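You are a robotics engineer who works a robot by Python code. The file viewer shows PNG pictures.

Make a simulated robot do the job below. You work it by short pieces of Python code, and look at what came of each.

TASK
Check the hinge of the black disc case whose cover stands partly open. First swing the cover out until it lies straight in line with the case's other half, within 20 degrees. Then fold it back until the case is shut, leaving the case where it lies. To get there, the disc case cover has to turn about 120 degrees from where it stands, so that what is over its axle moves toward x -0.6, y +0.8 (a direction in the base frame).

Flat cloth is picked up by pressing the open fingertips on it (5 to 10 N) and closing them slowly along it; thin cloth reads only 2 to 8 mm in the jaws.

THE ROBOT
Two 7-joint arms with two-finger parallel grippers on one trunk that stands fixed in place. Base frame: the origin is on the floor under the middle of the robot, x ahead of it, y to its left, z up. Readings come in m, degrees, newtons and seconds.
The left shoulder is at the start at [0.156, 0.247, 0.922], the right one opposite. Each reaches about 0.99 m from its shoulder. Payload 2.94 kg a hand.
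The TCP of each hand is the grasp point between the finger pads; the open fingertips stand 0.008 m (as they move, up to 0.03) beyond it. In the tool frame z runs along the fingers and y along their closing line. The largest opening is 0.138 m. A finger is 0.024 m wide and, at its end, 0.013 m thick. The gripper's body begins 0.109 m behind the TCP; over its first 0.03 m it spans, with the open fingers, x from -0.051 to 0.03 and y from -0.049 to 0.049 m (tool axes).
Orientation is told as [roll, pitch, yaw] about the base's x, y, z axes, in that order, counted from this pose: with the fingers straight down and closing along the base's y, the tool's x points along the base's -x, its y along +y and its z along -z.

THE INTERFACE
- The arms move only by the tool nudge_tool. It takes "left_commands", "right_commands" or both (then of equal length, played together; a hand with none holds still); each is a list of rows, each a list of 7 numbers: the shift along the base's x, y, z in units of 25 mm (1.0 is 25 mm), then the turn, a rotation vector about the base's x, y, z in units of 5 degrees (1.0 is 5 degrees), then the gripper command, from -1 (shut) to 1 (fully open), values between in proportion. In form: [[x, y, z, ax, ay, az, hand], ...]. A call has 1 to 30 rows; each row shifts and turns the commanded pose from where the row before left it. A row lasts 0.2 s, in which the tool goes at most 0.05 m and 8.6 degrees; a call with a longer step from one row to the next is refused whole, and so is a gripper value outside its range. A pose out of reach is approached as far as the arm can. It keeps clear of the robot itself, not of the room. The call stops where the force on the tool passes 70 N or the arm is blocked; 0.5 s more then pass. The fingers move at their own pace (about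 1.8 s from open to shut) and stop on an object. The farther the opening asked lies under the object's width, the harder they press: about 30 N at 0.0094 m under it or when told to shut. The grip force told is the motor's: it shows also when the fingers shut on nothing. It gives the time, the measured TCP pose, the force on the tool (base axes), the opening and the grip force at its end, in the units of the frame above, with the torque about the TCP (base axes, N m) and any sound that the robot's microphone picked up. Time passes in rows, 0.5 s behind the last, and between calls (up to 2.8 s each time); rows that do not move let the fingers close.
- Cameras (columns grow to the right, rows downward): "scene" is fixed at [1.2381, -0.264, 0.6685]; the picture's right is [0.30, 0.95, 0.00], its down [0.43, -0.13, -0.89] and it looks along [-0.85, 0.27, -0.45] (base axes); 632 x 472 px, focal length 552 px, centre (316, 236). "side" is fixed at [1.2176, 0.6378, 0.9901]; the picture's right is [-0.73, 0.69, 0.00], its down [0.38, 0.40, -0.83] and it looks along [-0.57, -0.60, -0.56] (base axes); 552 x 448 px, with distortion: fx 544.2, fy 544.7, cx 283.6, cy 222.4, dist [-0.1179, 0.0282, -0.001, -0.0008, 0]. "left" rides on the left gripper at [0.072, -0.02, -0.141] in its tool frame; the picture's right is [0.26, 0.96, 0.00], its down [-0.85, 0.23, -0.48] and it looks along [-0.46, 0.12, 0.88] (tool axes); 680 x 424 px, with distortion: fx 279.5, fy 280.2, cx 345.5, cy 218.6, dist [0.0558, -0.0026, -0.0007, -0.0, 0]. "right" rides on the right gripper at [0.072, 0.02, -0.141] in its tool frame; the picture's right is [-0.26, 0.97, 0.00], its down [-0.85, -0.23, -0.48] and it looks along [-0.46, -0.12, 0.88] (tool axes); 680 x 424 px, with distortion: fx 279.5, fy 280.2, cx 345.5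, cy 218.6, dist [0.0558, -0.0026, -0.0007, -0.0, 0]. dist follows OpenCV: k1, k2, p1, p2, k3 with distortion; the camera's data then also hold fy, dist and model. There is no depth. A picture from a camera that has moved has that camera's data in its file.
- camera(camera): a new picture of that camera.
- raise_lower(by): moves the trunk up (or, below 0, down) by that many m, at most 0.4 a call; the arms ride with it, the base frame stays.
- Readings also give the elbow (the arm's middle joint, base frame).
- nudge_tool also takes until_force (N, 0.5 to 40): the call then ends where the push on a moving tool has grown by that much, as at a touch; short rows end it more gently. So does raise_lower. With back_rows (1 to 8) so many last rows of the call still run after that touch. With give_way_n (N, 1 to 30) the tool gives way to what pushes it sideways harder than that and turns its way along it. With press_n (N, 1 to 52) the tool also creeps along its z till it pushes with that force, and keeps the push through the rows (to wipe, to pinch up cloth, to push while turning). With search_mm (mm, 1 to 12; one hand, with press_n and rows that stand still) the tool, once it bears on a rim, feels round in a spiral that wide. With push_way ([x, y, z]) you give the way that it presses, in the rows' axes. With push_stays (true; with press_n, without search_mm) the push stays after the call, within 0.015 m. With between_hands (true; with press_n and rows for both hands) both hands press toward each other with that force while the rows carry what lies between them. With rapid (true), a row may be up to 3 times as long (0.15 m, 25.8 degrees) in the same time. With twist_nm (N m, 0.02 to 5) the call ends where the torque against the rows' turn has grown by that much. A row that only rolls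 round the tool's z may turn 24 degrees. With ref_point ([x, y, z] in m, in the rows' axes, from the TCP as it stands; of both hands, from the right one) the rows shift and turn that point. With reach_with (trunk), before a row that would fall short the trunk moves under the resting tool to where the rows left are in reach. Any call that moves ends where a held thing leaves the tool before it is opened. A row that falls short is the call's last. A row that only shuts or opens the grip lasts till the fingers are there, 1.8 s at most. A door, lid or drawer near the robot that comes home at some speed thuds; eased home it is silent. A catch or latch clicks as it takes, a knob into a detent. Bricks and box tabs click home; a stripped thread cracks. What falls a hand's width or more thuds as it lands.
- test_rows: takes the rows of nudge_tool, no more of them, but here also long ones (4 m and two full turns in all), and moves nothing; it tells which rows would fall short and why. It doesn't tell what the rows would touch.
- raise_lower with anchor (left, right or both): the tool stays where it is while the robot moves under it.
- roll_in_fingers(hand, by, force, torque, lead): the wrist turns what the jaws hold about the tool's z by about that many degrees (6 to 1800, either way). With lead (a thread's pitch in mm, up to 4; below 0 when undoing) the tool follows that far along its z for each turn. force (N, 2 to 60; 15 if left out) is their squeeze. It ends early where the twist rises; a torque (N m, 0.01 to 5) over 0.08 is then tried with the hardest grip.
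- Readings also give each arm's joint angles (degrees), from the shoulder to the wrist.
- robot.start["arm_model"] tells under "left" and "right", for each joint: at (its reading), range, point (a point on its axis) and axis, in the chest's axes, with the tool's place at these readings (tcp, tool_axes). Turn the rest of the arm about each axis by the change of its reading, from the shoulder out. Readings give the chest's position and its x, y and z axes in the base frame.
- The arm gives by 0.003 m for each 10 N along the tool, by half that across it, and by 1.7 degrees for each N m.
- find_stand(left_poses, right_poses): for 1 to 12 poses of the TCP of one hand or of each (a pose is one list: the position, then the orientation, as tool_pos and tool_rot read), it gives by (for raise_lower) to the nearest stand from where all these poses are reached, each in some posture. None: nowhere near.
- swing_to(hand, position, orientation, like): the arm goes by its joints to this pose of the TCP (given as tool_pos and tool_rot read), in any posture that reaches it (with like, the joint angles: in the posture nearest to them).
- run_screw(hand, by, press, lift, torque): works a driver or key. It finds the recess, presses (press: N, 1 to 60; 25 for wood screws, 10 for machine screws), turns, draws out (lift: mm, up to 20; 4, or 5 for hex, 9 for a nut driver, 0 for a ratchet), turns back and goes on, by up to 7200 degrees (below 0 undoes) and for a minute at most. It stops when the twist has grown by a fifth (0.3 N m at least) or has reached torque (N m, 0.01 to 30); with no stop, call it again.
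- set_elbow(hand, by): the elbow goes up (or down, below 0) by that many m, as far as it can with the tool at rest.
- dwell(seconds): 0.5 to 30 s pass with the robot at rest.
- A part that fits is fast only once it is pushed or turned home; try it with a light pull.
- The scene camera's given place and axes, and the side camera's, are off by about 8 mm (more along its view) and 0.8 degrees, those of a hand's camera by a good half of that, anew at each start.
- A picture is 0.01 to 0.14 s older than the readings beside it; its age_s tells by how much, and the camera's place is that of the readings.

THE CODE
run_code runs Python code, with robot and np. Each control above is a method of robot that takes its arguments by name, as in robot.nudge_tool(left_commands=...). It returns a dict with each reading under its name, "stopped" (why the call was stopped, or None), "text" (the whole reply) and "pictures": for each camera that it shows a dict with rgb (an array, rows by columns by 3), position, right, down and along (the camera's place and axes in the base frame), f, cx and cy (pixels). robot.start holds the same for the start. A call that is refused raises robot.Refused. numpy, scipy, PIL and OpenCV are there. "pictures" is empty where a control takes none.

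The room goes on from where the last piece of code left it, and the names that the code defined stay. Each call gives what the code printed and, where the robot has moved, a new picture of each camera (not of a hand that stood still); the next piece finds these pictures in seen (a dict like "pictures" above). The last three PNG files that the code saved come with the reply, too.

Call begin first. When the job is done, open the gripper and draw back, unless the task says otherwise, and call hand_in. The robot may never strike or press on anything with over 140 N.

Request:
begin()

```text
The code runs in /workdir/runs/start0.
t: 0.0
left_tool_pos: [0.48, 0.1732, 0.556]
left_tool_rot: [0.0, 0.0, 0.1]
left_ft_force: [0.1, 0.4, -0.9]
left_moment: [-0.02, -0.01, -0.02]
left_finger_gap: 0.138
left_finger_force: 0.1
left_joint angles: [43.7, 46.9, -38.3, 142.5, 57.8, -115.1, 80.5]
left_elbow: [0.3373, 0.4743, 0.6827]
right_tool_pos: [0.4647, -0.2138, 0.5184]
right_tool_rot: [0.0, -0.1, -0.1]
right_ft_force: [0.2, 0.2, 0.1]
right_moment: [-0.02, -0.02, 0.0]
right_finger_gap: 0.1381
right_finger_force: 0.0
right_joint angles: [30.7, 44.8, -32.2, 142.1, 47.6, -115.1, 68.7]
right_elbow: [0.2622, -0.4806, 0.647]
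trunk travel left (down, up): [-0.099, 0.635]
chest position: [0.1221, 0.0014, 0.9282]
chest axes: [[0.9412, 0.0, -0.3378], [0.0, 1.0, 0.0], [0.3378, 0.0, 0.9412]]
at 0 s; pictures: scene, right, left, side
```

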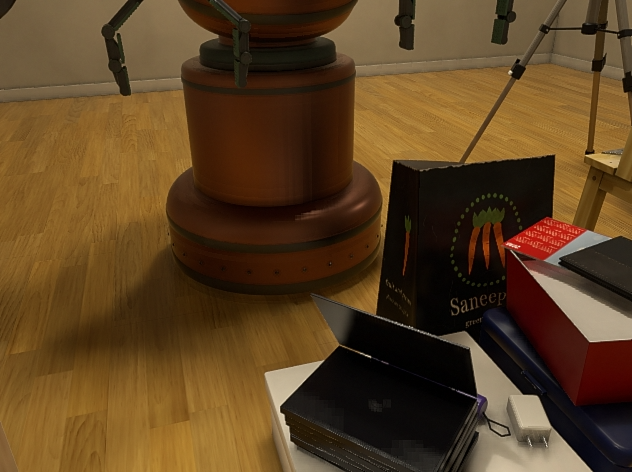

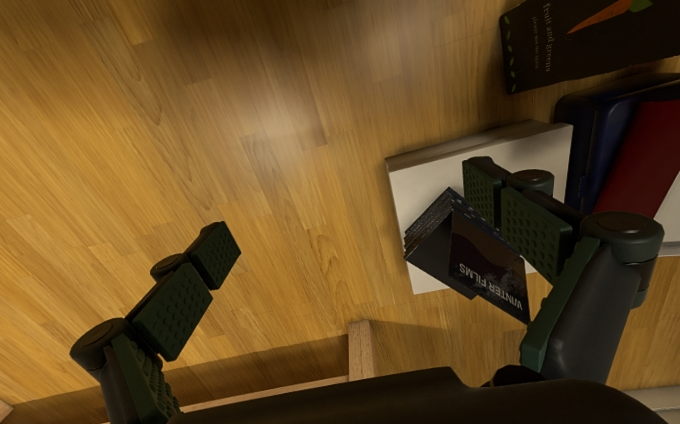

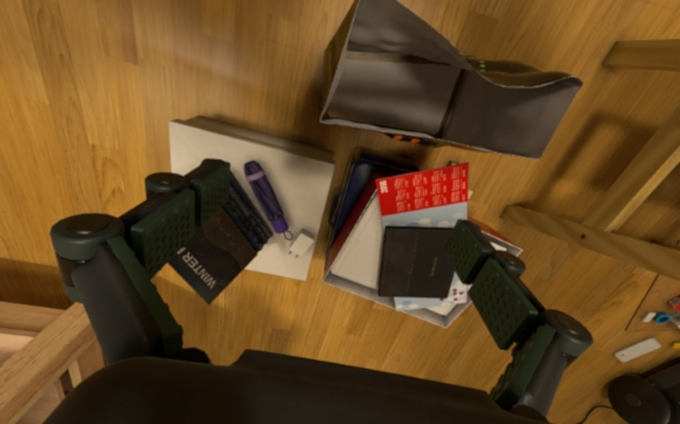

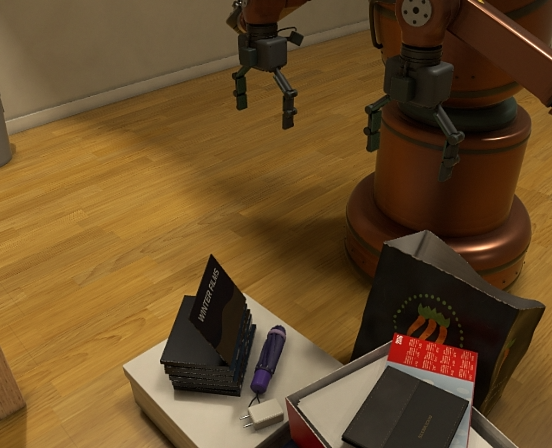

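```python
import numpy as np, cv2, os
from PIL import Image
S=robot.start
print(S.keys())
for k,p in S['pictures'].items():
    print(k,{a:(np.round(b,4).tolist() if a!='rgb' and not isinstance(b,str) else (b.shape if a=='rgb' else b)) for a,b in p.items()})
def crop(p,box,s,name,gamma=1.0,grid=None):
    x0,y0,x1,y1=box
    im=p['rgb'][y0:y1,x0:x1]
    im=(255*(im/255.)**gamma).astype(np.uint8)
    im=cv2.resize(im,None,fx=s,fy=s,interpolation=cv2.INTER_CUBIC)
    if grid:
        for x in range((x0//grid+1)*grid,x1,grid):
            X=int((x-x0+.5)*s); cv2.line(im,(X,0),(X,8),(0,255,255),1); cv2.putText(im,str(x),(X-12,20),cv2.FONT_HERSHEY_SIMPLEX,.4,(0,255,255),1)
        for y in range((y0//grid+1)*grid,y1,grid):
            Y=int((y-y0+.5)*s); cv2.line(im,(0,Y),(8,Y),(0,255,255),1); cv2.putText(im,str(y),(10,Y+4),cv2.FONT_HERSHEY_SIMPLEX,.4,(0,255,255),1)
    Image.fromarray(im).save(name)
P0=S['pictures']
crop(P0['scene'],(250,270,570,472),4,'a.png',.55,20)
crop(P0['side'],(110,235,330,448),5,'b.png',.55,20)
crop(P0['right'],(370,130,580,340),5,'c.png',.55,20)
print(S['arm_model'])
```

```text
dict_keys(['stopped', 'text', 't', 'left_tool_pos', 'left_tool_rot', 'left_ft_force', 'left_moment', 'left_finger_gap', 'left_finger_force', 'left_joint angles', 'left_elbow', 'right_tool_pos', 'right_tool_rot', 'right_ft_force', 'right_moment', 'right_finger_gap', 'right_finger_force', 'right_joint angles', 'right_elbow', 'trunk travel left (down, up)', 'chest position', 'chest axes', 'pictures', 'arm_model'])
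scene {'position': [1.2381, -0.264, 0.6685], 'right': [0.2983, 0.9545, 0.0], 'down': [0.4274, -0.1336, -0.8941], 'along': [-0.8534, 0.2667, -0.4478], 'f': 551.6, 'cx': 316.0, 'cy': 236.0, 'age_s': 0.106, 'rgb': (472, 632, 3)}
right {'position': [0.3888, -0.1935, 0.6601], 'right': [0.2613, 0.9653, -0.0004], 'down': [0.8491, -0.2297, 0.4757], 'along': [0.4592, -0.1247, -0.8796], 'f': 279.5, 'cx': 345.5, 'cy': 218.6, 'fy': 280.2, 'dist': [0.0558, -0.0026, -0.0007, -0.0, 0.0], 'model': 'radial', 'age_s': 0.1, 'rgb': (424, 680, 3)}
left {'position': [0.4087, 0.1535, 0.6961], 'right': [-0.2632, 0.9647, 0.0004], 'down': [0.8488, 0.2315, 0.4754], 'along': [0.4585, 0.1255, -0.8798], 'f': 279.5, 'cx': 345.5, 'cy': 218.6, 'fy': 280.2, 'dist': [0.0558, -0.0026, -0.0007, -0.0, 0.0], 'model': 'radial', 'age_s': 0.104, 'rgb': (424, 680, 3)}
side {'position': [1.2176, 0.6378, 0.9901], 'right': [-0.7261, 0.6876, 0.0], 'down': [0.3824, 0.4038, -0.8311], 'along': [-0.5714, -0.6035, -0.5562], 'f': 544.2, 'cx': 283.6, 'cy': 222.4, 'fy': 544.7, 'dist': [-0.1179, 0.0282, -0.001, -0.0008, 0.0], 'model': 'radial', 'age_s': 0.102, 'rgb': (448, 552, 3)}
{'left': {'at': [43.75, 46.85, -38.34, 142.48, 57.84, -115.06, 80.51], 'range': [[-66.0, 170.0], [-23.0, 147.0], [-147.0, 147.0], [2.0, 144.0], [-164.0, 164.0], [-115.0, 115.0], [-172.0, 172.0]], 'point': [[0.0196, 0.175, 0.0], [0.0347, 0.2471, 0.0058], [0.1022, 0.321, -0.0451], [0.2844, 0.4743, -0.1592], [0.3153, 0.3728, -0.1146], [0.3756, 0.1737, 0.0128], [0.3941, 0.1737, -0.039]], 'axis': [[0.0001, -0.9553, -0.2955], [0.7221, -0.2043, 0.6609], [-0.601, -0.6583, 0.4532], [-0.1794, -0.4415, -0.8792], [0.0024, 0.8935, -0.4491], [-0.9283, -0.165, -0.3332], [-0.3378, -0.0001, 0.9412]], 'slides': [False, False, False, False, False, False, False], 'tcp':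 [0.4624, 0.1737, -0.2291], 'tool_axes': [[-0.9412, -0.0001, -0.3378], [-0.0001, 1.0, 0.0001], [0.3378, 0.0001, -0.9412]]}, 'right': {'at': [30.73, 44.78, -32.19, 142.08, 47.64, -115.08, 68.65], 'range': [[-66.0, 170.0], [-23.0, 147.0], [-147.0, 147.0], [2.0, 144.0], [-164.0, 164.0], [-115.0, 115.0], [-172.0, 172.0]], 'point': [[0.0196, -0.1749, 0.0], [0.0308, -0.248, 0.0029], [0.0817, -0.3229, -0.0634], [0.2275, -0.4815, -0.216], [0.2761, -0.3883, -0.1693], [0.3727, -0.2138, -0.0288], [0.3913, -0.2138, -0.0806]], 'axis': [[-0.0001, -0.9553, 0.2955], [-0.8594, -0.151, -0.4886], [0.4532, -0.6676, -0.5907], [0.2573, -0.5365, 0.8037], [0.167, 0.8439, 0.5099], [0.8767, -0.3637, 0.3149], [0.3378, -0.0004, -0.9412]], 'slides': [False, False, False, False, False, False, False], 'tcp': [0.4596, -0.2139, -0.2707], 'tool_axes': [[-0.9412, -0.0004, -0.3378], [-0.0002, 1.0, -0.0005], [0.3378, -0.0004, -0.9412]]}}
at 0 s; pictures: a.png, b.png, c.png
```

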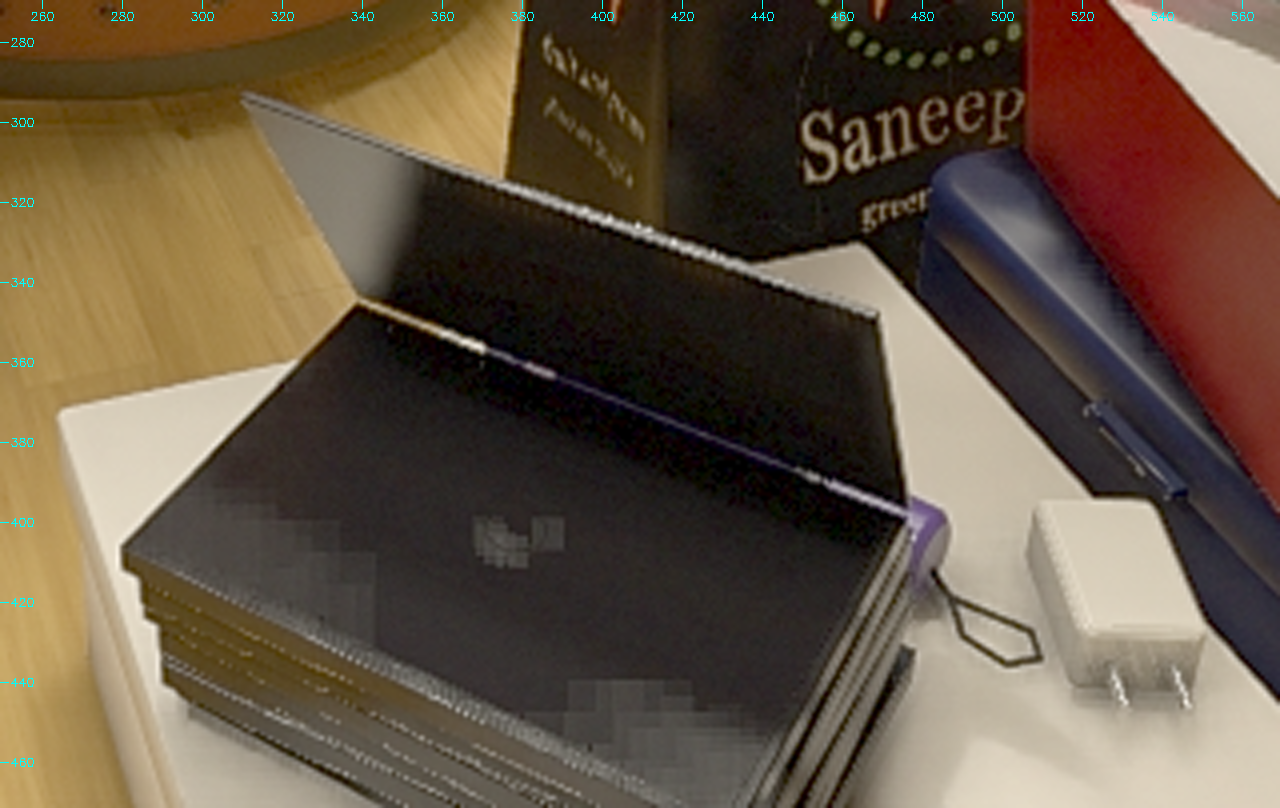

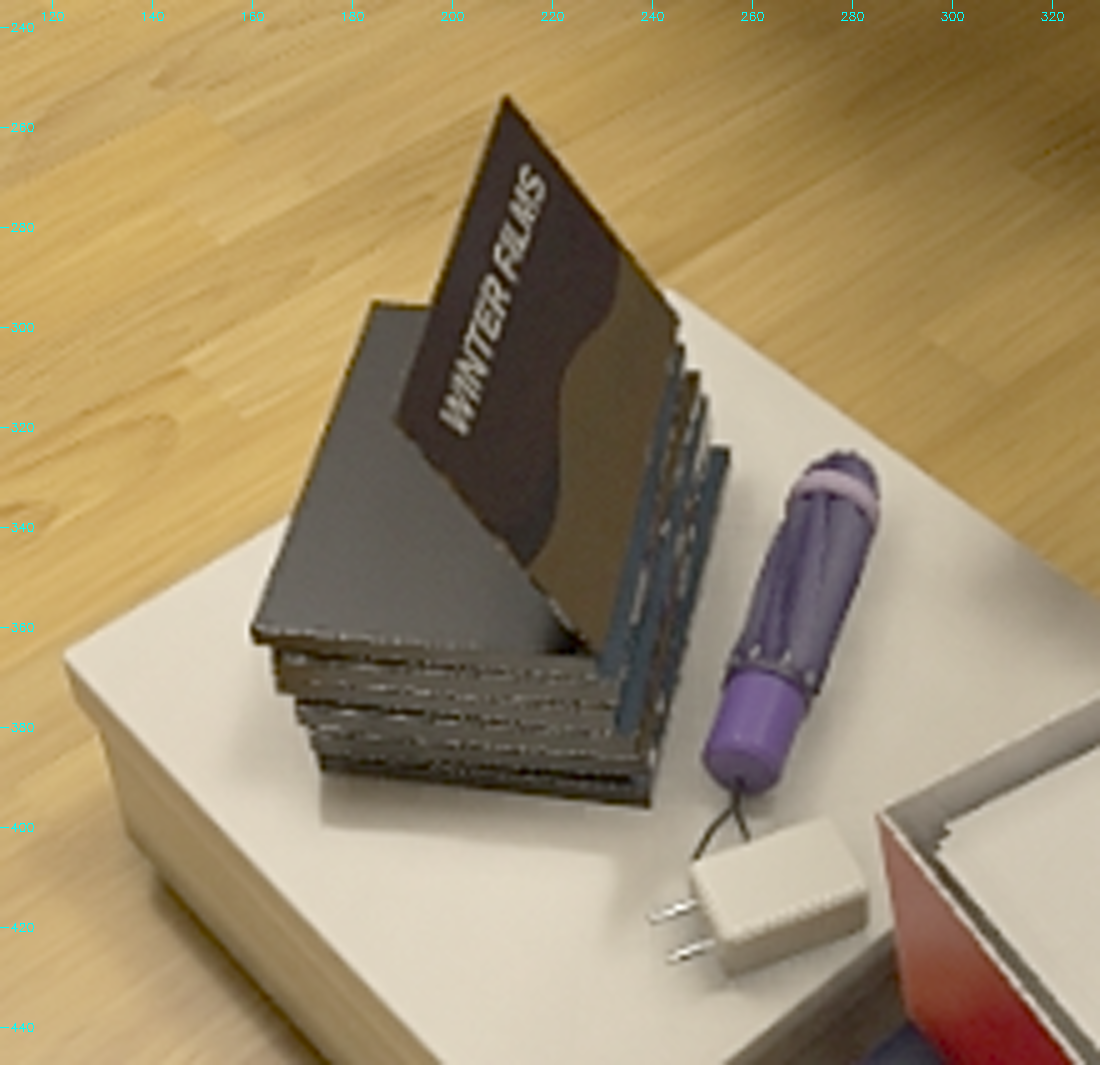

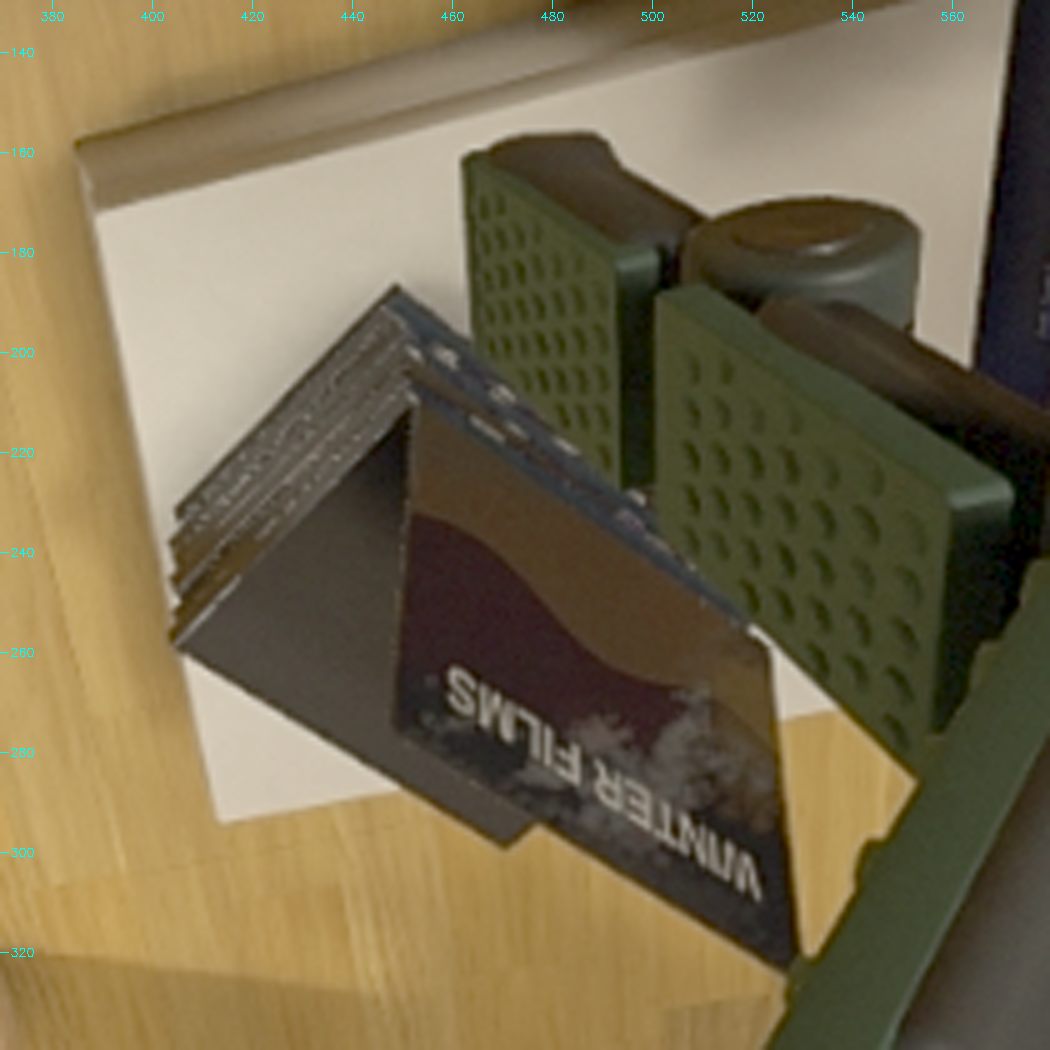

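```python
def K(p): return np.array([[p['f'],0,p['cx']],[0,p.get('fy',p['f']),p['cy']],[0,0,1.]])
def Rm(p): return np.array([p['right'],p['down'],p['along']])
def ray(p,uv):
    d=np.array(p.get('dist',[0]*5),float)
    n=cv2.undistortPoints(np.array([[uv]],float),K(p),d)[0,0]
    v=Rm(p).T@np.array([n[0],n[1],1]); return np.array(p['position']),v/np.linalg.norm(v)
def proj(p,X):
    X=np.atleast_2d(X).astype(float)
    Xc=(X-np.array(p['position']))@Rm(p).T
    uv,_=cv2.projectPoints(Xc,np.zeros(3),np.zeros(3),K(p),np.array(p.get('dist',[0]*5),float))
    return uv[:,0]
def tri(obs):
    A=np.zeros((3,3));b=np.zeros(3)
    for p,uv in obs:
        o,v=ray(p,uv);M=np.eye(3)-np.outer(v,v);A+=M;b+=M@o
    X=np.linalg.solve(A,b)
    return X,[np.round(proj(p,X)[0]-uv,1).tolist() for p,uv in obs]
def onz(p,uv,z):
    o,v=ray(p,uv); return o+v*(z-o[2])/v[2]
sc,sd,ri,le=P0['scene'],P0['side'],P0['right'],P0['left']
O={'A':[(sc,(310.5,293)),(sd,(210.5,253.5)),(ri,(448,275.5))],
'B':[(sc,(468.5,348)),(sd,(188.5,318.5)),(ri,(528,325)),(le,(209,303))],
'C':[(sc,(339,345)),(sd,(245,298)),(ri,(452,210))],
'D':[(sc,(477,397)),(sd,(230,365)),(ri,(524,258))],
'E':[(sc,(280,406)),(sd,(184.5,294.5)),(ri,(403.5,257))],
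'F':[(sd,(160,360)),(ri,(470.5,299))]}
X={}
for k,o in O.items():
    X[k],e=tri(o);print(k,X[k].round(4),e)
for a,b in ['AB','CD','EF','AC','BD','CE','DF']: print(a,b,np.linalg.norm(X[a]-X[b]).round(4),(X[b]-X[a]).round(4))
crop(le,(140,100,380,330),4,'a.png',.6,20)
crop(le,(300,0,680,360),3,'b.png',.7,20)
crop(sd,(270,210,552,448),4,'c.png',.7,20)
```

```text
A [ 0.7115 -0.111   0.3161] [[-3.9, 2.2], [1.4, 0.2], [2.6, 1.8]]
B [0.8538 0.0114 0.3111] [[-6.8, 4.4], [1.7, 0.5], [3.2, -0.6], [-1.3, 3.5]]
C [ 0.668  -0.0606  0.1982] [[-5.3, 0.9], [1.1, 1.0], [3.1, 1.4]]
D [0.8127 0.0648 0.1989] [[-5.0, 1.0], [0.6, 1.2], [2.8, 1.5]]
E [ 0.7534 -0.1643  0.1944] [[-5.8, 1.9], [1.7, 0.5], [2.5, 1.5]]
F [ 0.9    -0.0453  0.1922] [[-0.2, -0.0], [0.0, -0.1]]
A B 0.1878 [ 0.1423  0.1225 -0.005 ]
C D 0.1914 [0.1446 0.1254 0.0007]
E F 0.1888 [ 0.1466  0.1189 -0.0022]
A C 0.1354 [-0.0435  0.0504 -0.1179]
B D 0.1309 [-0.0412  0.0533 -0.1123]
C E 0.1343 [ 0.0853 -0.1036 -0.0038]
D F 0.1407 [ 0.0873 -0.1101 -0.0066]
at 0 s; pictures: a.png, b.png, c.png
```

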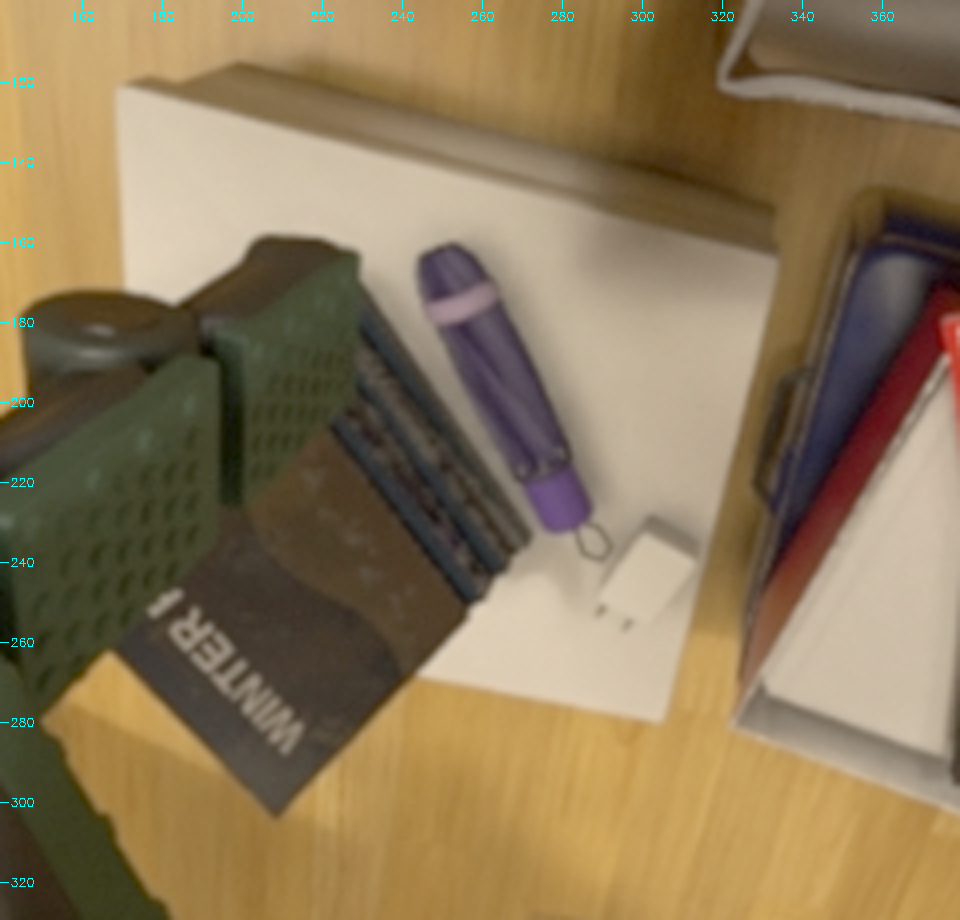

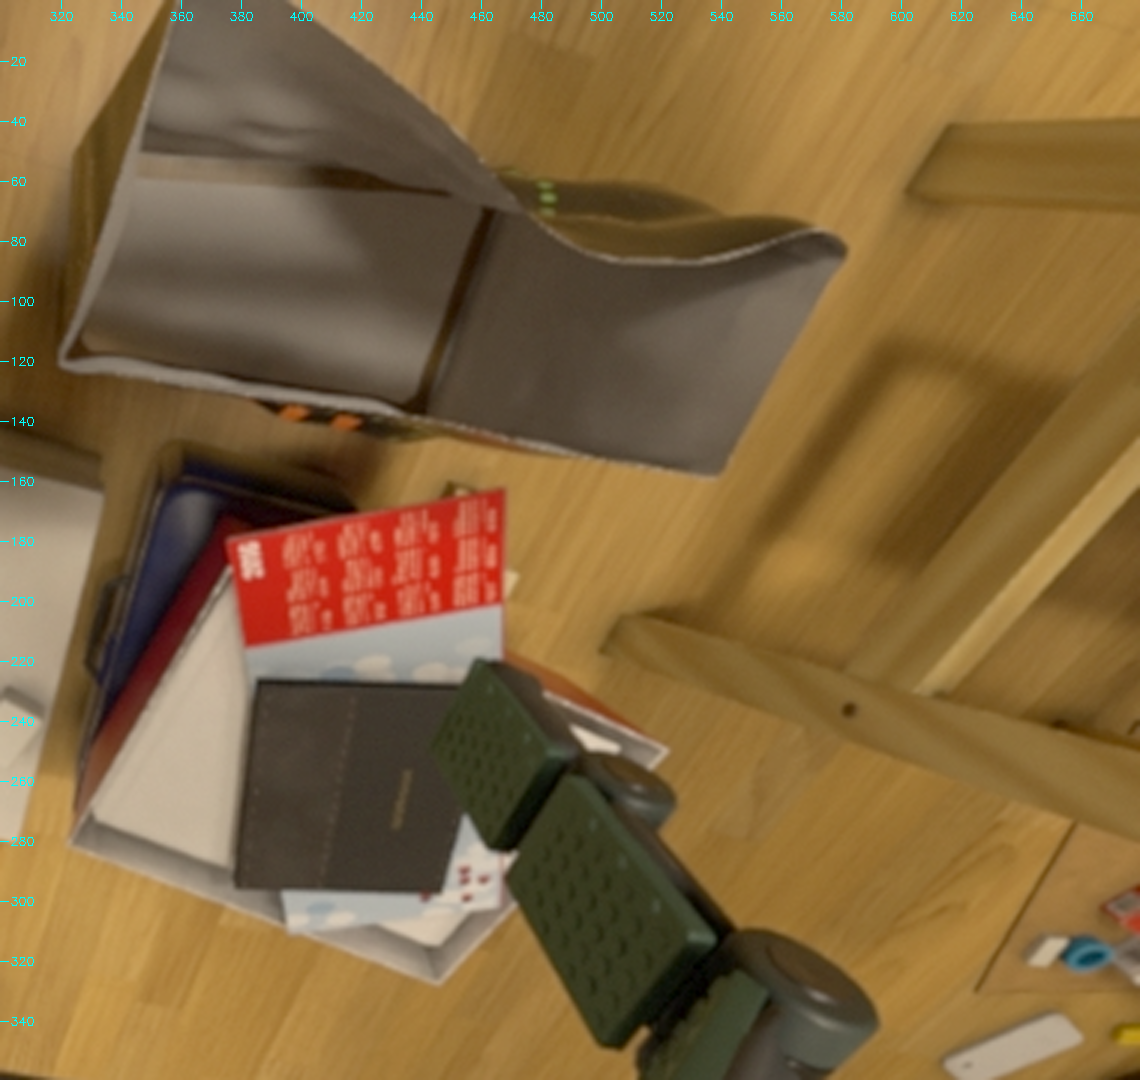

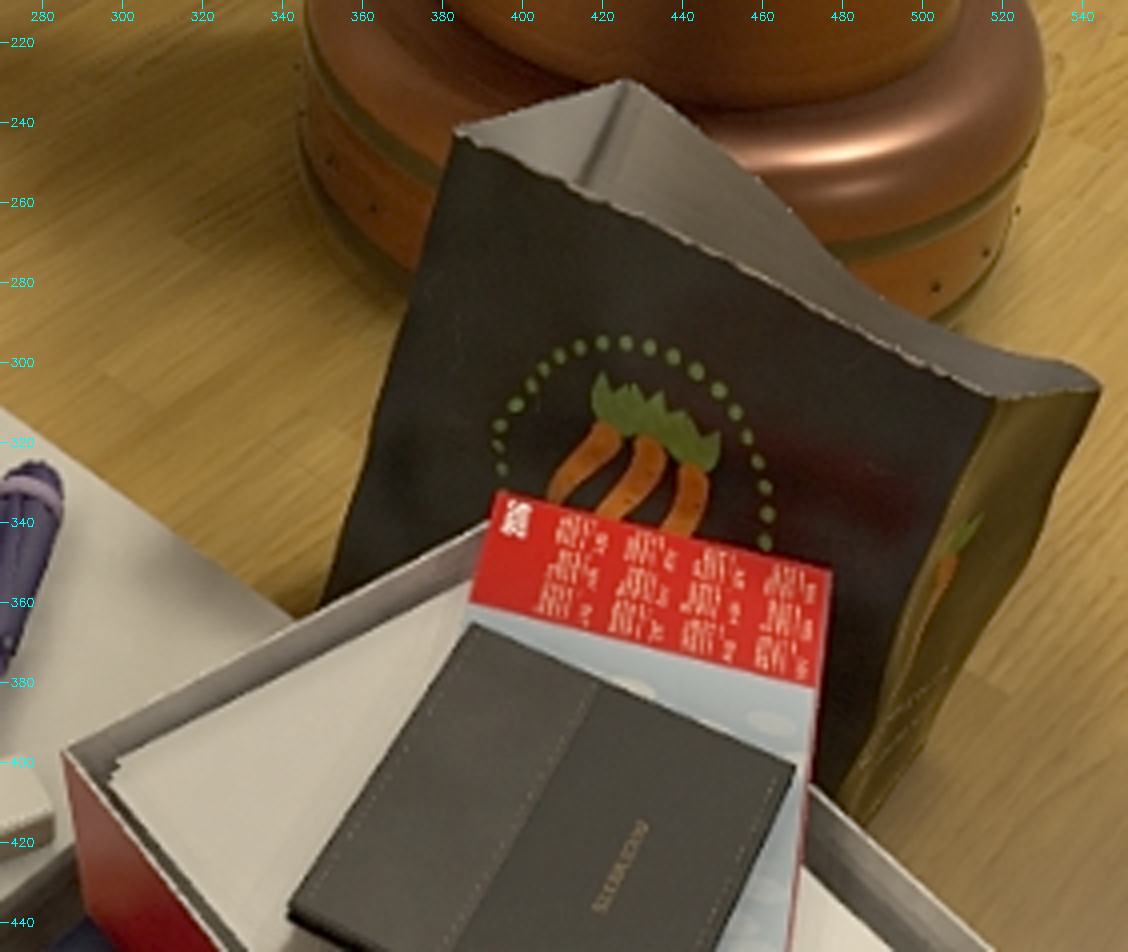

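```python
O2={'bagFL':[(sc,(418,168)),(sd,(383.5,242)),(le,(320,121))],
'bagBL':[(sc,(393,160)),(sd,(426,230))],
'bagFR':[(sc,(555,155)),(sd,(517,309)),(le,(539,158))],
'red1':[(sc,(590,342)),(sd,(285,397)),(le,(323,282))],
'cal':[(sc,(504,244)),(sd,(394,332)),(le,(375,179))],
'w1':[(sc,(264,372)),(ri,(389,172)),(le,(168,121))],
'w2':[(sc,(465,330)),(le,(334,164))],
'w3':[(sd,(122,365)),(ri,(413,294))],
'umb':[(sd,(279,326)),(le,(251,162))],
'umb2':[(sd,(258,384)),(le,(281,228))]}
for k,o in O2.items():
    X[k],e=tri(o);print(k,X[k].round(4),e)
from scipy.spatial.transform import Rotation as Rot
R0=np.diag([-1.,1,-1])
def R_of(rpy): return Rot.from_euler('xyz',rpy,degrees=True).as_matrix()@R0
def rpy_of(R): return Rot.from_matrix(R@R0.T).as_euler('xyz',degrees=True)
ah=np.array([.757,.653,0]);ah/=np.linalg.norm(ah);uh=np.array([ah[1],-ah[0],0]);zh=np.array([0,0,1.])
C0=np.array([.668,-.061,.198])
def rad(th): t=np.radians(th);return np.cos(t)*uh+np.sin(t)*zh
def tan(th): t=np.radians(th);return -np.sin(t)*uh+np.cos(t)*zh
def side_R(th,sgn=1):
    x=sgn*rad(th);z=ah;return np.column_stack([x,np.cross(z,x),z])
for sgn in (1,-1):
    ps=[list(C0+.11*rad(t)+.02*ah)+list(rpy_of(side_R(t,sgn))) for t in (20,60,90,120,150,180)]
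    print(sgn,robot.find_stand(right_poses=ps)['text'])
hold=C0+.115*uh+.13*ah+.01*zh
print(hold,robot.find_stand(left_poses=[list(hold)+[0,0,0]])['text'])
print(robot.find_stand(left_poses=[list(hold)+[0,-20,0]])['text'])
```

```text
bagFL [0.4732 0.1435 0.3631] [[-3.2, 1.5], [1.4, -1.0], [2.1, 4.7]]
bagBL [0.3509 0.1617 0.3389] [[-0.3, -0.6], [-0.1, 0.6]]
bagFR [0.4512 0.4223 0.3492] [[-6.6, 2.2], [0.6, 0.8], [5.3, 6.9]]
red1 [0.8108 0.2161 0.2434] [[-6.8, 1.6], [1.8, 1.0], [0.8, 3.5]]
cal [0.5634 0.2538 0.2521] [[-8.5, 1.1], [1.4, 0.8], [3.5, 6.1]]
w1 [ 0.5945 -0.1517  0.115 ] [[-4.6, 0.6], [3.0, 0.0], [0.7, -0.1]]
w2 [0.5944 0.1861 0.1186] [[-5.9, 0.2], [3.2, 3.2]]
w3 [ 0.9354 -0.1596  0.1098] [[-0.5, -0.2], [0.2, -0.3]]
umb [0.6284 0.0078 0.1352] [[2.1, 1.3], [-2.8, 0.7]]
umb2 [0.7676 0.0929 0.1326] [[1.3, 0.8], [-1.3, 0.4]]
solution.py:74: UserWarning: Gimbal lock detected. Setting third angle to zero since it is not possible to uniquely determine all angles.
1 by: None
-1 by: None
[ 0.84155204 -0.06316559  0.208     ] by: None
by: None
at 0 s; pictures: scene, side
```

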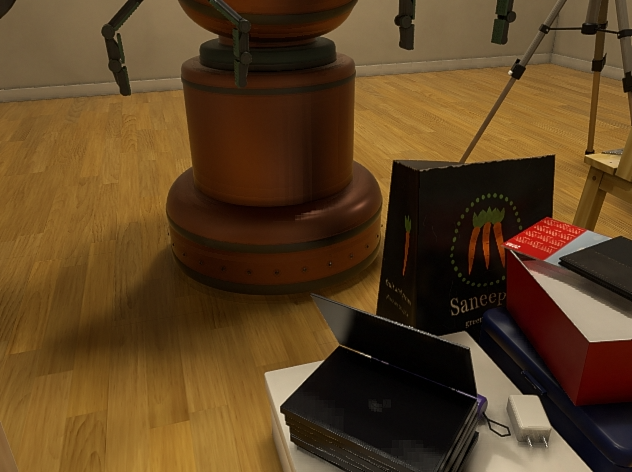

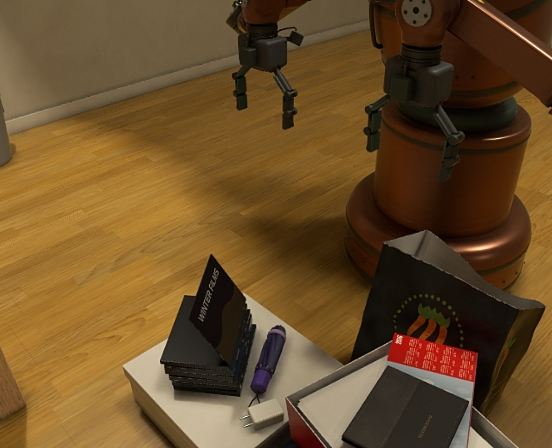

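```python
import warnings; warnings.filterwarnings('ignore')
def fs(hand,p,R):
    r=robot.find_stand(**{hand+'_poses':[list(map(float,p))+list(map(float,rpy_of(R)))]})
    return r['text']
for sgn in (1,-1):
    for t in (20,60,91,120,150,180):
        print(sgn,t,fs('right',C0+.11*rad(t)+.02*ah,side_R(t,sgn)))
for a in (0.02,0.1):
  for t in (0,60,90,180):
    for pit in (0,-20,-40):
        print('down',a,t,pit,fs('right',C0+.11*rad(t)+a*ah,R_of([0,pit,0])),fs('left',C0+.11*rad(t)+a*ah,R_of([0,pit,0])))
```

```text
1 20 by: None
1 60 by: None
1 91 by: None
1 120 by: None
1 150 by: None
1 180 by: None
-1 20 by: None
-1 60 by: None
-1 91 by: None
-1 120 by: None
-1 150 by: None
-1 180 by: None
down 0.02 0 0 by: None by: None
down 0.02 0 -20 by: None by: None
down 0.02 0 -40 by: 0.0 by: None
down 0.02 60 0 by: 0.0 by: None
down 0.02 60 -20 by: 0.0 by: None
down 0.02 60 -40 by: 0.0 by: 0.0
down 0.02 90 0 by: 0.0 by: None
down 0.02 90 -20 by: 0.0 by: 0.0
down 0.02 90 -40 by: 0.0 by: 0.0
down 0.02 180 0 by: None by: 0.0
down 0.02 180 -20 by: 0.0 by: 0.0
down 0.02 180 -40 by: 0.0 by: 0.0
down 0.1 0 0 by: None by: None
down 0.1 0 -20 by: None by: None
down 0.1 0 -40 by: None by: None
down 0.1 60 0 by: None by: None
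down 0.1 60 -20 by: 0.0 by: None
down 0.1 60 -40 by: 0.0 by: 0.0
down 0.1 90 0 by: None by: None
down 0.1 90 -20 by: 0.0 by: 0.0
down 0.1 90 -40 by: 0.0 by: 0.0
down 0.1 180 0 by: None by: None
down 0.1 180 -20 by: None by: 0.0
down 0.1 180 -40 by: None by: 0.0
at 0 s; pictures: scene, side
```

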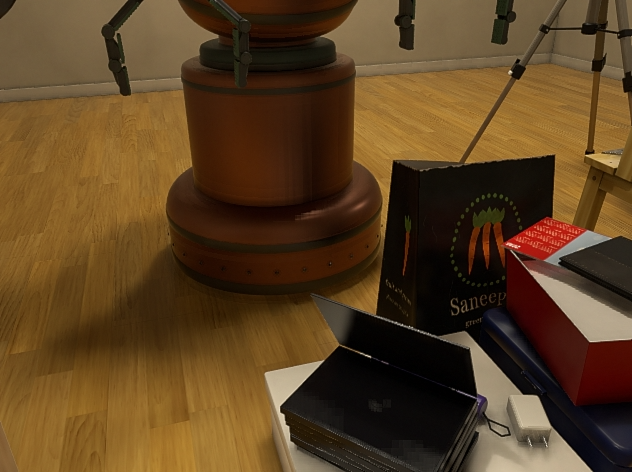

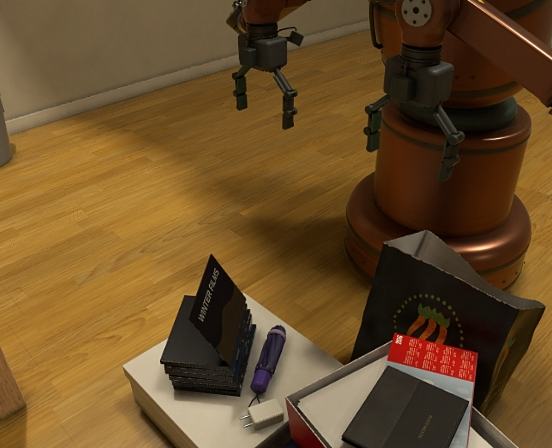

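```python
def show(r,h=('left','right')):
    print('t',r['t'],'stopped',r['stopped'])
    for s in h:
        print(s,r[s+'_tool_pos'],r[s+'_tool_rot'],'F',r[s+'_ft_force'],'M',r[s+'_moment'],'gap',r[s+'_finger_gap'],r[s+'_finger_force'],'q',r[s+'_joint angles'],'el',r[s+'_elbow'])
    print(r['chest position'],r['chest axes'],r['trunk travel left (down, up)'])
r=robot.nudge_tool(left_commands=[[.5,.3,.5,0,0,0,1]]*6,right_commands=[[.5,0,.5,0,0,0,1]]*6);print(r['text'])
r=robot.raise_lower(by=-0.099);print(r['text'])
```

```text
t: 1.8
left_tool_pos: [0.5539, 0.2194, 0.6305]
left_tool_rot: [0.0, 0.1, 0.1]
left_ft_force: [0.1, -0.8, -0.6]
left_moment: [0.01, 0.03, -0.01]
left_finger_gap: 0.138
left_finger_force: 0.0
left_joint angles: [62.3, 65.7, -41.3, 135.4, 79.3, -101.1, 77.5]
left_elbow: [0.388, 0.53, 0.8274]
right_tool_pos: [0.5395, -0.2127, 0.5928]
right_tool_rot: [-0.1, 0.0, -0.1]
right_ft_force: [0.0, -0.4, 0.7]
right_moment: [0.03, 0.05, -0.03]
right_finger_gap: 0.1381
right_finger_force: 0.0
right_joint angles: [53.9, 59.6, -38.2, 136.4, 71.1, -105.2, 76.7]
right_elbow: [0.3675, -0.5171, 0.7721]
left joints allow a turn about the tool's z of: [250.0, -90.0]
right joints allow a turn about the tool's z of: [100.0, -250.0]
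trunk travel left (down, up): [-0.099, 0.635]
chest position: [0.122, 0.0014, 0.9287]
chest axes: [[0.9414, 0.0, -0.3374], [0.0, 1.0, 0.0], [0.3374, 0.0, 0.9414]]
t: 3.7
left_tool_pos: [0.5644, 0.219, 0.5275]
left_tool_rot: [-0.1, 0.8, 0.5]
left_ft_force: [0.4, -0.5, 0.1]
left_moment: [-0.06, 0.03, 0.03]
left_finger_gap: 0.138
left_finger_force: 0.1
left_joint angles: [58.1, 63.0, -26.0, 146.2, 78.8, -111.8, 83.2]
left_elbow: [0.405, 0.5302, 0.6716]
right_tool_pos: [0.5465, -0.215, 0.4853]
right_tool_rot: [-0.1, 1.8, -0.4]
right_ft_force: [-0.2, -1.1, -0.2]
right_moment: [0.06, 0.03, -0.02]
right_finger_gap: 0.1381
right_finger_force: 0.1
right_joint angles: [50.5, 55.7, -26.8, 146.2, 68.5, -115.9, 80.3]
right_elbow: [0.3785, -0.5092, 0.6122]
trunk travel left (down, up): [0.0, 0.734]
chest position: [0.1968, 0.0011, 0.8287]
chest axes: [[0.8651, 0.0, -0.5016], [0.0, 1.0, 0.0], [0.5016, 0.0, 0.8651]]
the left hand was carried 0.01 m aside
at 4 s; pictures: scene, right, left, side
```

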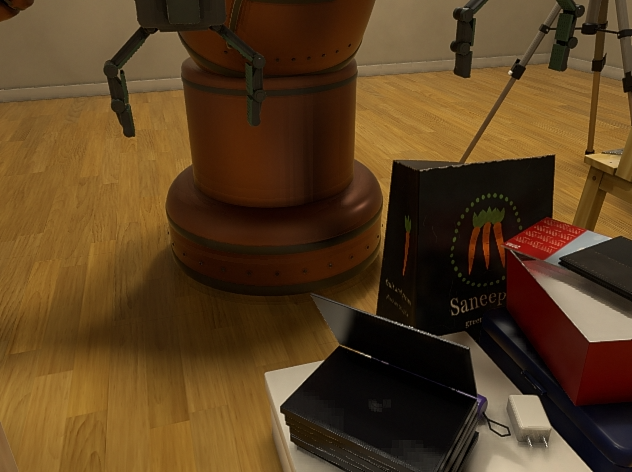

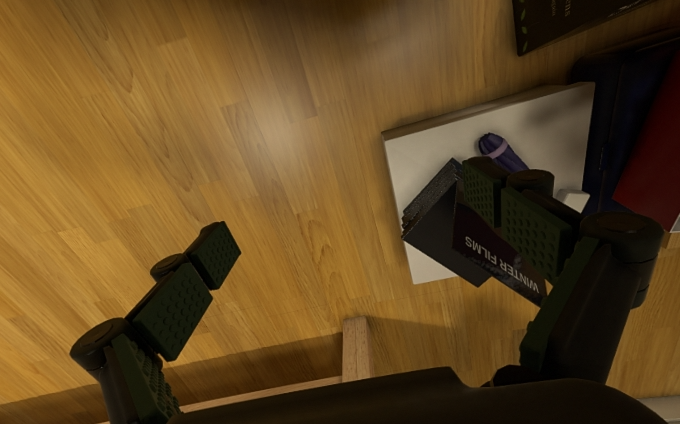

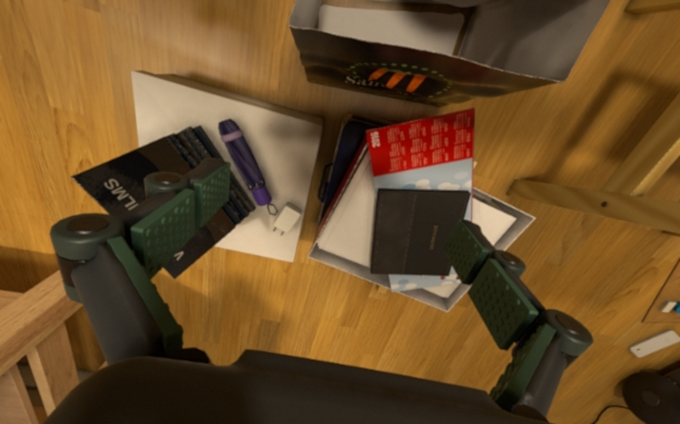

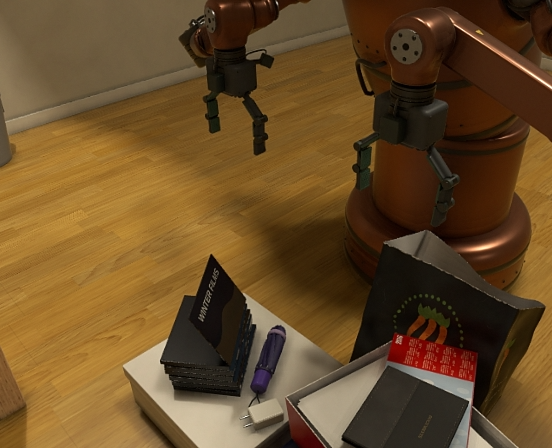

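```python
P1=dict(seen)
for sgn in (1,-1):
    for t in (20,60,91,120,150,180):
        print(sgn,t,fs('right',C0+.11*rad(t)+.02*ah,side_R(t,sgn)))
for a in (0.02,0.1,.16):
  for t in (0,60,180):
    for pit in (0,-20,-40):
        print('down',a,t,pit,fs('right',C0+.11*rad(t)+a*ah,R_of([0,pit,0])),fs('left',C0+.11*rad(t)+a*ah,R_of([0,pit,0])))
```

```text
1 20 by: 0.0
1 60 by: 0.0
1 91 by: 0.0
1 120 by: 0.0
1 150 by: 0.0
1 180 by: 0.0
-1 20 by: 0.0
-1 60 by: 0.0
-1 91 by: 0.0
-1 120 by: 0.0
-1 150 by: 0.0
-1 180 by: 0.0
down 0.02 0 0 by: 0.0 by: None
down 0.02 0 -20 by: 0.0 by: None
down 0.02 0 -40 by: 0.0 by: 0.0
down 0.02 60 0 by: 0.0 by: 0.0
down 0.02 60 -20 by: 0.0 by: 0.0
down 0.02 60 -40 by: 0.0 by: 0.0
down 0.02 180 0 by: 0.0 by: 0.0
down 0.02 180 -20 by: 0.0 by: 0.0
down 0.02 180 -40 by: 0.0 by: 0.0
down 0.1 0 0 by: None by: None
down 0.1 0 -20 by: 0.0 by: None
down 0.1 0 -40 by: 0.0 by: 0.0
down 0.1 60 0 by: 0.0 by: 0.0
down 0.1 60 -20 by: 0.0 by: 0.0
down 0.1 60 -40 by: 0.0 by: 0.0
down 0.1 180 0 by: 0.0 by: 0.0
down 0.1 180 -20 by: 0.0 by: 0.0
down 0.1 180 -40 by: 0.0 by: 0.0
down 0.16 0 0 by: None by: None
down 0.16 0 -20 by: None by: None
down 0.16 0 -40 by: 0.0 by: None
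down 0.16 60 0 by: None by: None
down 0.16 60 -20 by: 0.0 by: 0.0
down 0.16 60 -40 by: 0.0 by: 0.0
down 0.16 180 0 by: None by: 0.0
down 0.16 180 -20 by: 0.0 by: 0.0
down 0.16 180 -40 by: 0.0 by: 0.0
at 4 s; pictures: scene, side
```

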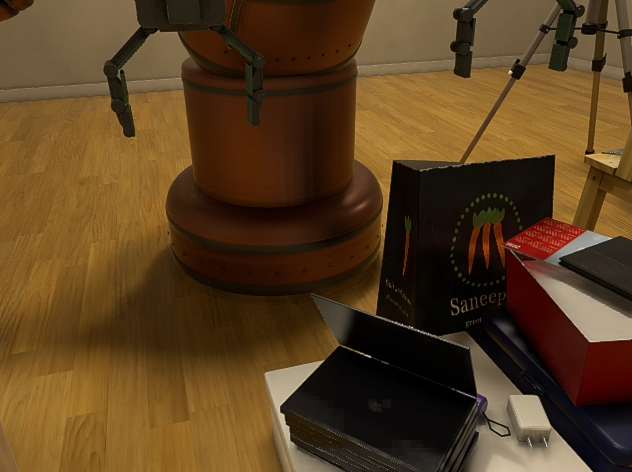

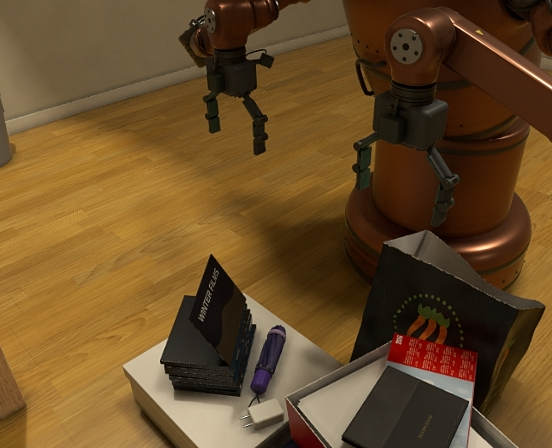

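```python
from scipy.optimize import least_squares
AM=S['arm_model']
def fk(hand,q,rr):
    m=AM[hand];Rc=np.array(rr['chest axes']).T;pc=np.array(rr['chest position'])
    R=np.eye(3);t=np.zeros(3);pts=[]
    for i in range(7):
        p=np.array(m['point'][i]);a=np.array(m['axis'][i]);a=a/np.linalg.norm(a)
        pts.append(pc+Rc@(R@p+t))
        Ri=Rot.from_rotvec(a*np.radians(q[i]-m['at'][i])).as_matrix()
        t=t+R@(p-Ri@p);R=R@Ri
    return pc+Rc@(R@np.array(m['tcp'])+t),Rc@R@np.array(m['tool_axes']).T,np.array(pts)
last=r
p,R,pts=fk('right',r['right_joint angles'],r);print(p,rpy_of(R),pts[3])
def ik(hand,p,R,q0,rr,w=1e-4):
    rg=np.array(AM[hand]['range']);q0=np.clip(q0,rg[:,0]+.1,rg[:,1]-.1)
    def f(q):
        a,b,_=fk(hand,q,rr);return np.r_[a-p,.3*Rot.from_matrix(b@R.T).as_rotvec(),w*np.radians(q-q0)*10]
    s=least_squares(f,q0,bounds=(rg[:,0],rg[:,1]));return s.x,np.linalg.norm(s.fun[:6])
for sgn in (1,-1):
  for q0 in ([30,20,0,60,0,50,0],[30,20,0,60,150,-50,0],[30,20,0,60,-150,-50,0],[30,40,-30,70,90,-60,70]):
    q=np.array(q0,float);print('sgn',sgn,q0)
    for t in (90,60,20,90,135,180):
        q,e=ik('right',C0+.11*rad(t)+.02*ah,side_R(t,sgn),q,r);print('  ',t,q.round(0),round(e,4),fk('right',q,r)[2][3].round(2))
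print(tri([(ri,(360,321)),(P1['right'],(356,318))]))
print(onz(P1['right'],(356,318),0),onz(sd,(25,405),0))
```

```text
[ 0.54572138 -0.21390363  0.48454338] [-0.3110746   1.84592034 -0.39950746] [ 0.40069021 -0.50767873  0.60724559]
sgn 1 [30, 20, 0, 60, 0, 50, 0]
   90 [  18.   -1.   -3.   76.  -57.   40. -134.] 0.0 [ 0.17 -0.23  0.44]
   60 [  24.    6.   -5.   69.  -47.   41. -107.] 0.0 [ 0.21 -0.27  0.44]
   20 [ 33.  10.  -7.  49. -34.  49. -78.] 0.0 [ 0.28 -0.29  0.45]
   90 [  18.   -1.   -3.   76.  -57.   40. -134.] 0.0 [ 0.17 -0.23  0.44]
   135 [  16.  -23.   20.   76.  -90.   57. -172.] 0.0286 [ 0.15 -0.11  0.47]
   180 [  36.   21.  -49.   55. -153.  -44.  -94.] 0.0 [ 0.29 -0.33  0.46]
sgn 1 [30, 20, 0, 60, 150, -50, 0]
   90 [ 25.  28. -23.  89. 164. -20.  36.] 0.0 [ 0.23 -0.4   0.47]
   60 [ 29.  30. -21.  82. 164. -26.  70.] 0.0 [ 0.26 -0.41  0.48]
   20 [ 36.  27. -20.  60. 164. -40. 108.] 0.0 [ 0.31 -0.38  0.48]
   90 [ 21.  21. -16.  94. 135. -21.  58.] 0.0 [ 0.2  -0.36  0.46]
   135 [ 15.   6. -12.  92. 120. -28.  13.] 0.0 [ 0.15 -0.28  0.45]
   180 [ 19.  -6.   2.  72. 118. -45. -46.] 0.0 [ 0.17 -0.2   0.45]
sgn 1 [30, 20, 0, 60, -150, -50, 0]
   90 [  32.   36.  -38.   82. -158.  -27.    7.] 0.0 [ 0.28 -0.43  0.49]
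   60 [  39.   41.  -44.   73. -151.  -34.   39.] 0.0 [ 0.33 -0.45  0.51]
   20 [  48.   37.  -53.   50. -151.  -48.   86.] 0.0 [ 0.38 -0.41  0.51]
   90 [  31.   35.  -35.   83. -164.  -25.   11.] 0.0 [ 0.28 -0.43  0.49]
   135 [  28.   27.  -37.   79. -164.  -28.  -42.] 0.0 [ 0.25 -0.38  0.47]
   180 [  32.   19.  -41.   57. -164.  -42.  -89.] 0.0 [ 0.27 -0.33  0.45]
sgn 1 [30, 40, -30, 70, 90, -60, 70]
   90 [ 17.  10.  -6.  97. 110. -29.  74.] 0.0 [ 0.17 -0.3   0.45]
   60 [ 23.  15.  -5.  88. 121. -32.  99.] 0.0 [ 0.21 -0.33  0.45]
   20 [ 32.  17.  -1.  65. 133. -43. 125.] 0.0 [ 0.28 -0.33  0.45]
   90 [ 17.   9.  -6.  97. 108. -30.  75.] 0.0 [ 0.17 -0.29  0.45]
   135 [ 13.  -3.  -3.  93. 105. -36.  20.] 0.0 [ 0.13 -0.22  0.45]
   180 [ 19. -11.  10.  72. 108. -50. -43.] 0.0 [ 0.17 -0.17  0.45]
sgn -1 [30, 20, 0, 60, 0, 50, 0]
   90 [ 20.  18. -29.  84.  -7.  23.  15.] 0.0 [ 0.19 -0.34  0.45]
   60 [ 26.  25. -33.  79.   7.  27.  40.] 0.0 [ 0.24 -0.37  0.46]
   20 [ 37.  28. -44.  61.  22.  40.  75.] 0.0 [ 0.31 -0.38  0.47]
   90 [ 20.  16. -27.  83. -14.  25.  20.] 0.0 [ 0.19 -0.33  0.45]
   135 [ 15.   3. -21.  76. -30.  32. -24.] 0.0 [ 0.15 -0.25  0.45]
   180 [ 20.  -6. -13.  53. -33.  46. -77.] 0.0 [ 0.18 -0.19  0.45]
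sgn -1 [30, 20, 0, 60, 150, -50, 0]
   90 [  17.    7.   -4.   97.  106.  -32. -104.] 0.0 [ 0.16 -0.28  0.45]
   60 [ 22.  13.  -2.  89. 116. -34. -78.] 0.0 [ 0.21 -0.32  0.45]
   20 [ 32.  15.   2.  66. 128. -44. -53.] 0.0 [ 0.27 -0.32  0.45]
   90 [  17.    6.   -4.   97.  105.  -32. -104.] 0.0 [ 0.16 -0.28  0.45]
   135 [  13.   -5.   -2.   93.  103.  -38. -159.] 0.0 [ 0.13 -0.21  0.45]
   180 [  32.   20.  -62.   71.   51.   41. -122.] 0.0 [ 0.26 -0.33  0.45]
sgn -1 [30, 20, 0, 60, -150, -50, 0]
   90 [  31.   35.  -35.   83. -164.  -25. -169.] 0.0 [ 0.28 -0.43  0.49]
   60 [  37.   40.  -41.   74. -156.  -33. -138.] 0.0 [ 0.32 -0.44  0.51]
   20 [  46.   36.  -49.   51. -155.  -47.  -93.] 0.0 [ 0.37 -0.41  0.51]
   90 [  31.   35.  -35.   83. -164.  -25. -169.] 0.0 [ 0.28 -0.43  0.49]
   135 [  53.   50.  -59.   89. -164.  -12. -172.] 0.1775 [ 0.41 -0.47  0.57]
   180 [ 106.  -15. -147.   87. -164.   98. -114.] 0.1747 [ 0.5  -0.02  0.67]
sgn -1 [30, 40, -30, 70, 90, -60, 70]
   90 [ 23.  26. -39.  91.  26.  20. -11.] 0.0 [ 0.22 -0.38  0.47]
   60 [ 31.  34. -45.  86.  39.  27.  17.] 0.0 [ 0.27 -0.42  0.49]
   20 [ 42.  35. -60.  66.  46.  43.  62.] 0.0 [ 0.34 -0.41  0.5 ]
   90 [ 22.  22. -34.  87.   7.  21.   4.] 0.0 [ 0.2  -0.36  0.46]
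   135 [ 17.   9. -30.  79. -12.  27. -36.] 0.0 [ 0.16 -0.28  0.45]
   180 [ 21.  -1. -23.  56. -18.  42. -83.] 0.0 [ 0.18 -0.22  0.44]
(array([ 1.05949011, -0.33232278,  0.05499859]), [[-0.9, 0.7], [1.0, -0.8]])
[ 1.11723562 -0.34915323  0.        ] [ 1.12534604 -0.30062178  0.        ]
at 4 s; pictures: none, as the robot has not moved
```

```python
def pose(rr,h): return np.array(rr[h+'_tool_pos']),R_of(rr[h+'_tool_rot'])
def rows_path(p,R,way,g,dl=.012,da=4.):
    rows=[]
    for p1,R1 in way:
        rv=Rot.from_matrix(R1@R.T).as_rotvec(degrees=True)
        n=max(1,int(np.ceil(max(np.linalg.norm(p1-p)/dl,np.linalg.norm(rv)/da)-1e-6)))
        rows+=[[*map(float,(p1-p)/n/.025),*map(float,rv/n/5),float(g)]]*n
        p,R=p1,R1
    return rows
def go(h,way,g,dl=.012,da=4.,**kw):
    global last
    p,R=pose(last,h);rows=rows_path(p,R,way,g,dl,da)
    for i in range(0,len(rows),30):
        last=robot.nudge_tool(**{h+'_commands':rows[i:i+30]},**kw)
        if last['stopped']: break
    extra=[l for l in last['text'].split('\n') if not any(l.startswith(k) for k in ('t:','left_','right_','chest','trunk travel','left joints','right joints'))]
    show(last,(h,));print(extra)
    p,R=pose(last,h);print('err mm',((p-way[-1][0])*1e3).round(1),'deg',Rot.from_matrix(R@way[-1][1].T).as_rotvec(degrees=True).round(1))
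    return last
def gcmd(gap): return 2*gap/.138-1
pp=np.array([.57,-.23,.42]);Rp=side_R(60)
q,e=ik('right',pp,Rp,np.array([23,15,-5,100,115,-40,99.]),last);print(q,e)
last=robot.swing_to(hand='right',position=pp.tolist(),orientation=rpy_of(Rp).tolist(),like=q.tolist());print(last['text'])
```

```text
[ -6.12276258  25.67696036   9.37055952 121.97853275 121.71107553
 -36.4474599  114.4399233 ] 4.309997066359917e-06
t: 6.5
left_tool_pos: [0.5556, 0.2179, 0.5313]
left_tool_rot: [0.0, 0.1, 0.1]
left_ft_force: [0.4, -0.7, -1.1]
left_moment: [0.02, -0.03, -0.02]
left_finger_gap: 0.138
left_finger_force: 0.0
left_joint angles: [58.7, 62.0, -27.6, 143.7, 77.8, -111.8, 81.4]
left_elbow: [0.4098, 0.5244, 0.6661]
right_tool_pos: [0.5703, -0.2302, 0.4197]
right_tool_rot: [-89.9, 59.9, 130.7]
right_ft_force: [0.3, -0.7, -0.8]
right_moment: [-0.01, -0.03, -0.03]
right_finger_gap: 0.1381
right_finger_force: 0.1
right_joint angles: [-4.0, 27.0, 7.7, 120.0, 120.2, -34.7, 116.7]
right_elbow: [0.034, -0.4203, 0.5271]
trunk travel left (down, up): [0.0, 0.734]
chest position: [0.1708, 0.0011, 0.8304]
chest axes: [[0.8814, 0.0, -0.4725], [0.0, 1.0, 0.0], [0.4725, 0.0, 0.8814]]
at 7 s; pictures: scene, right, left, side
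```

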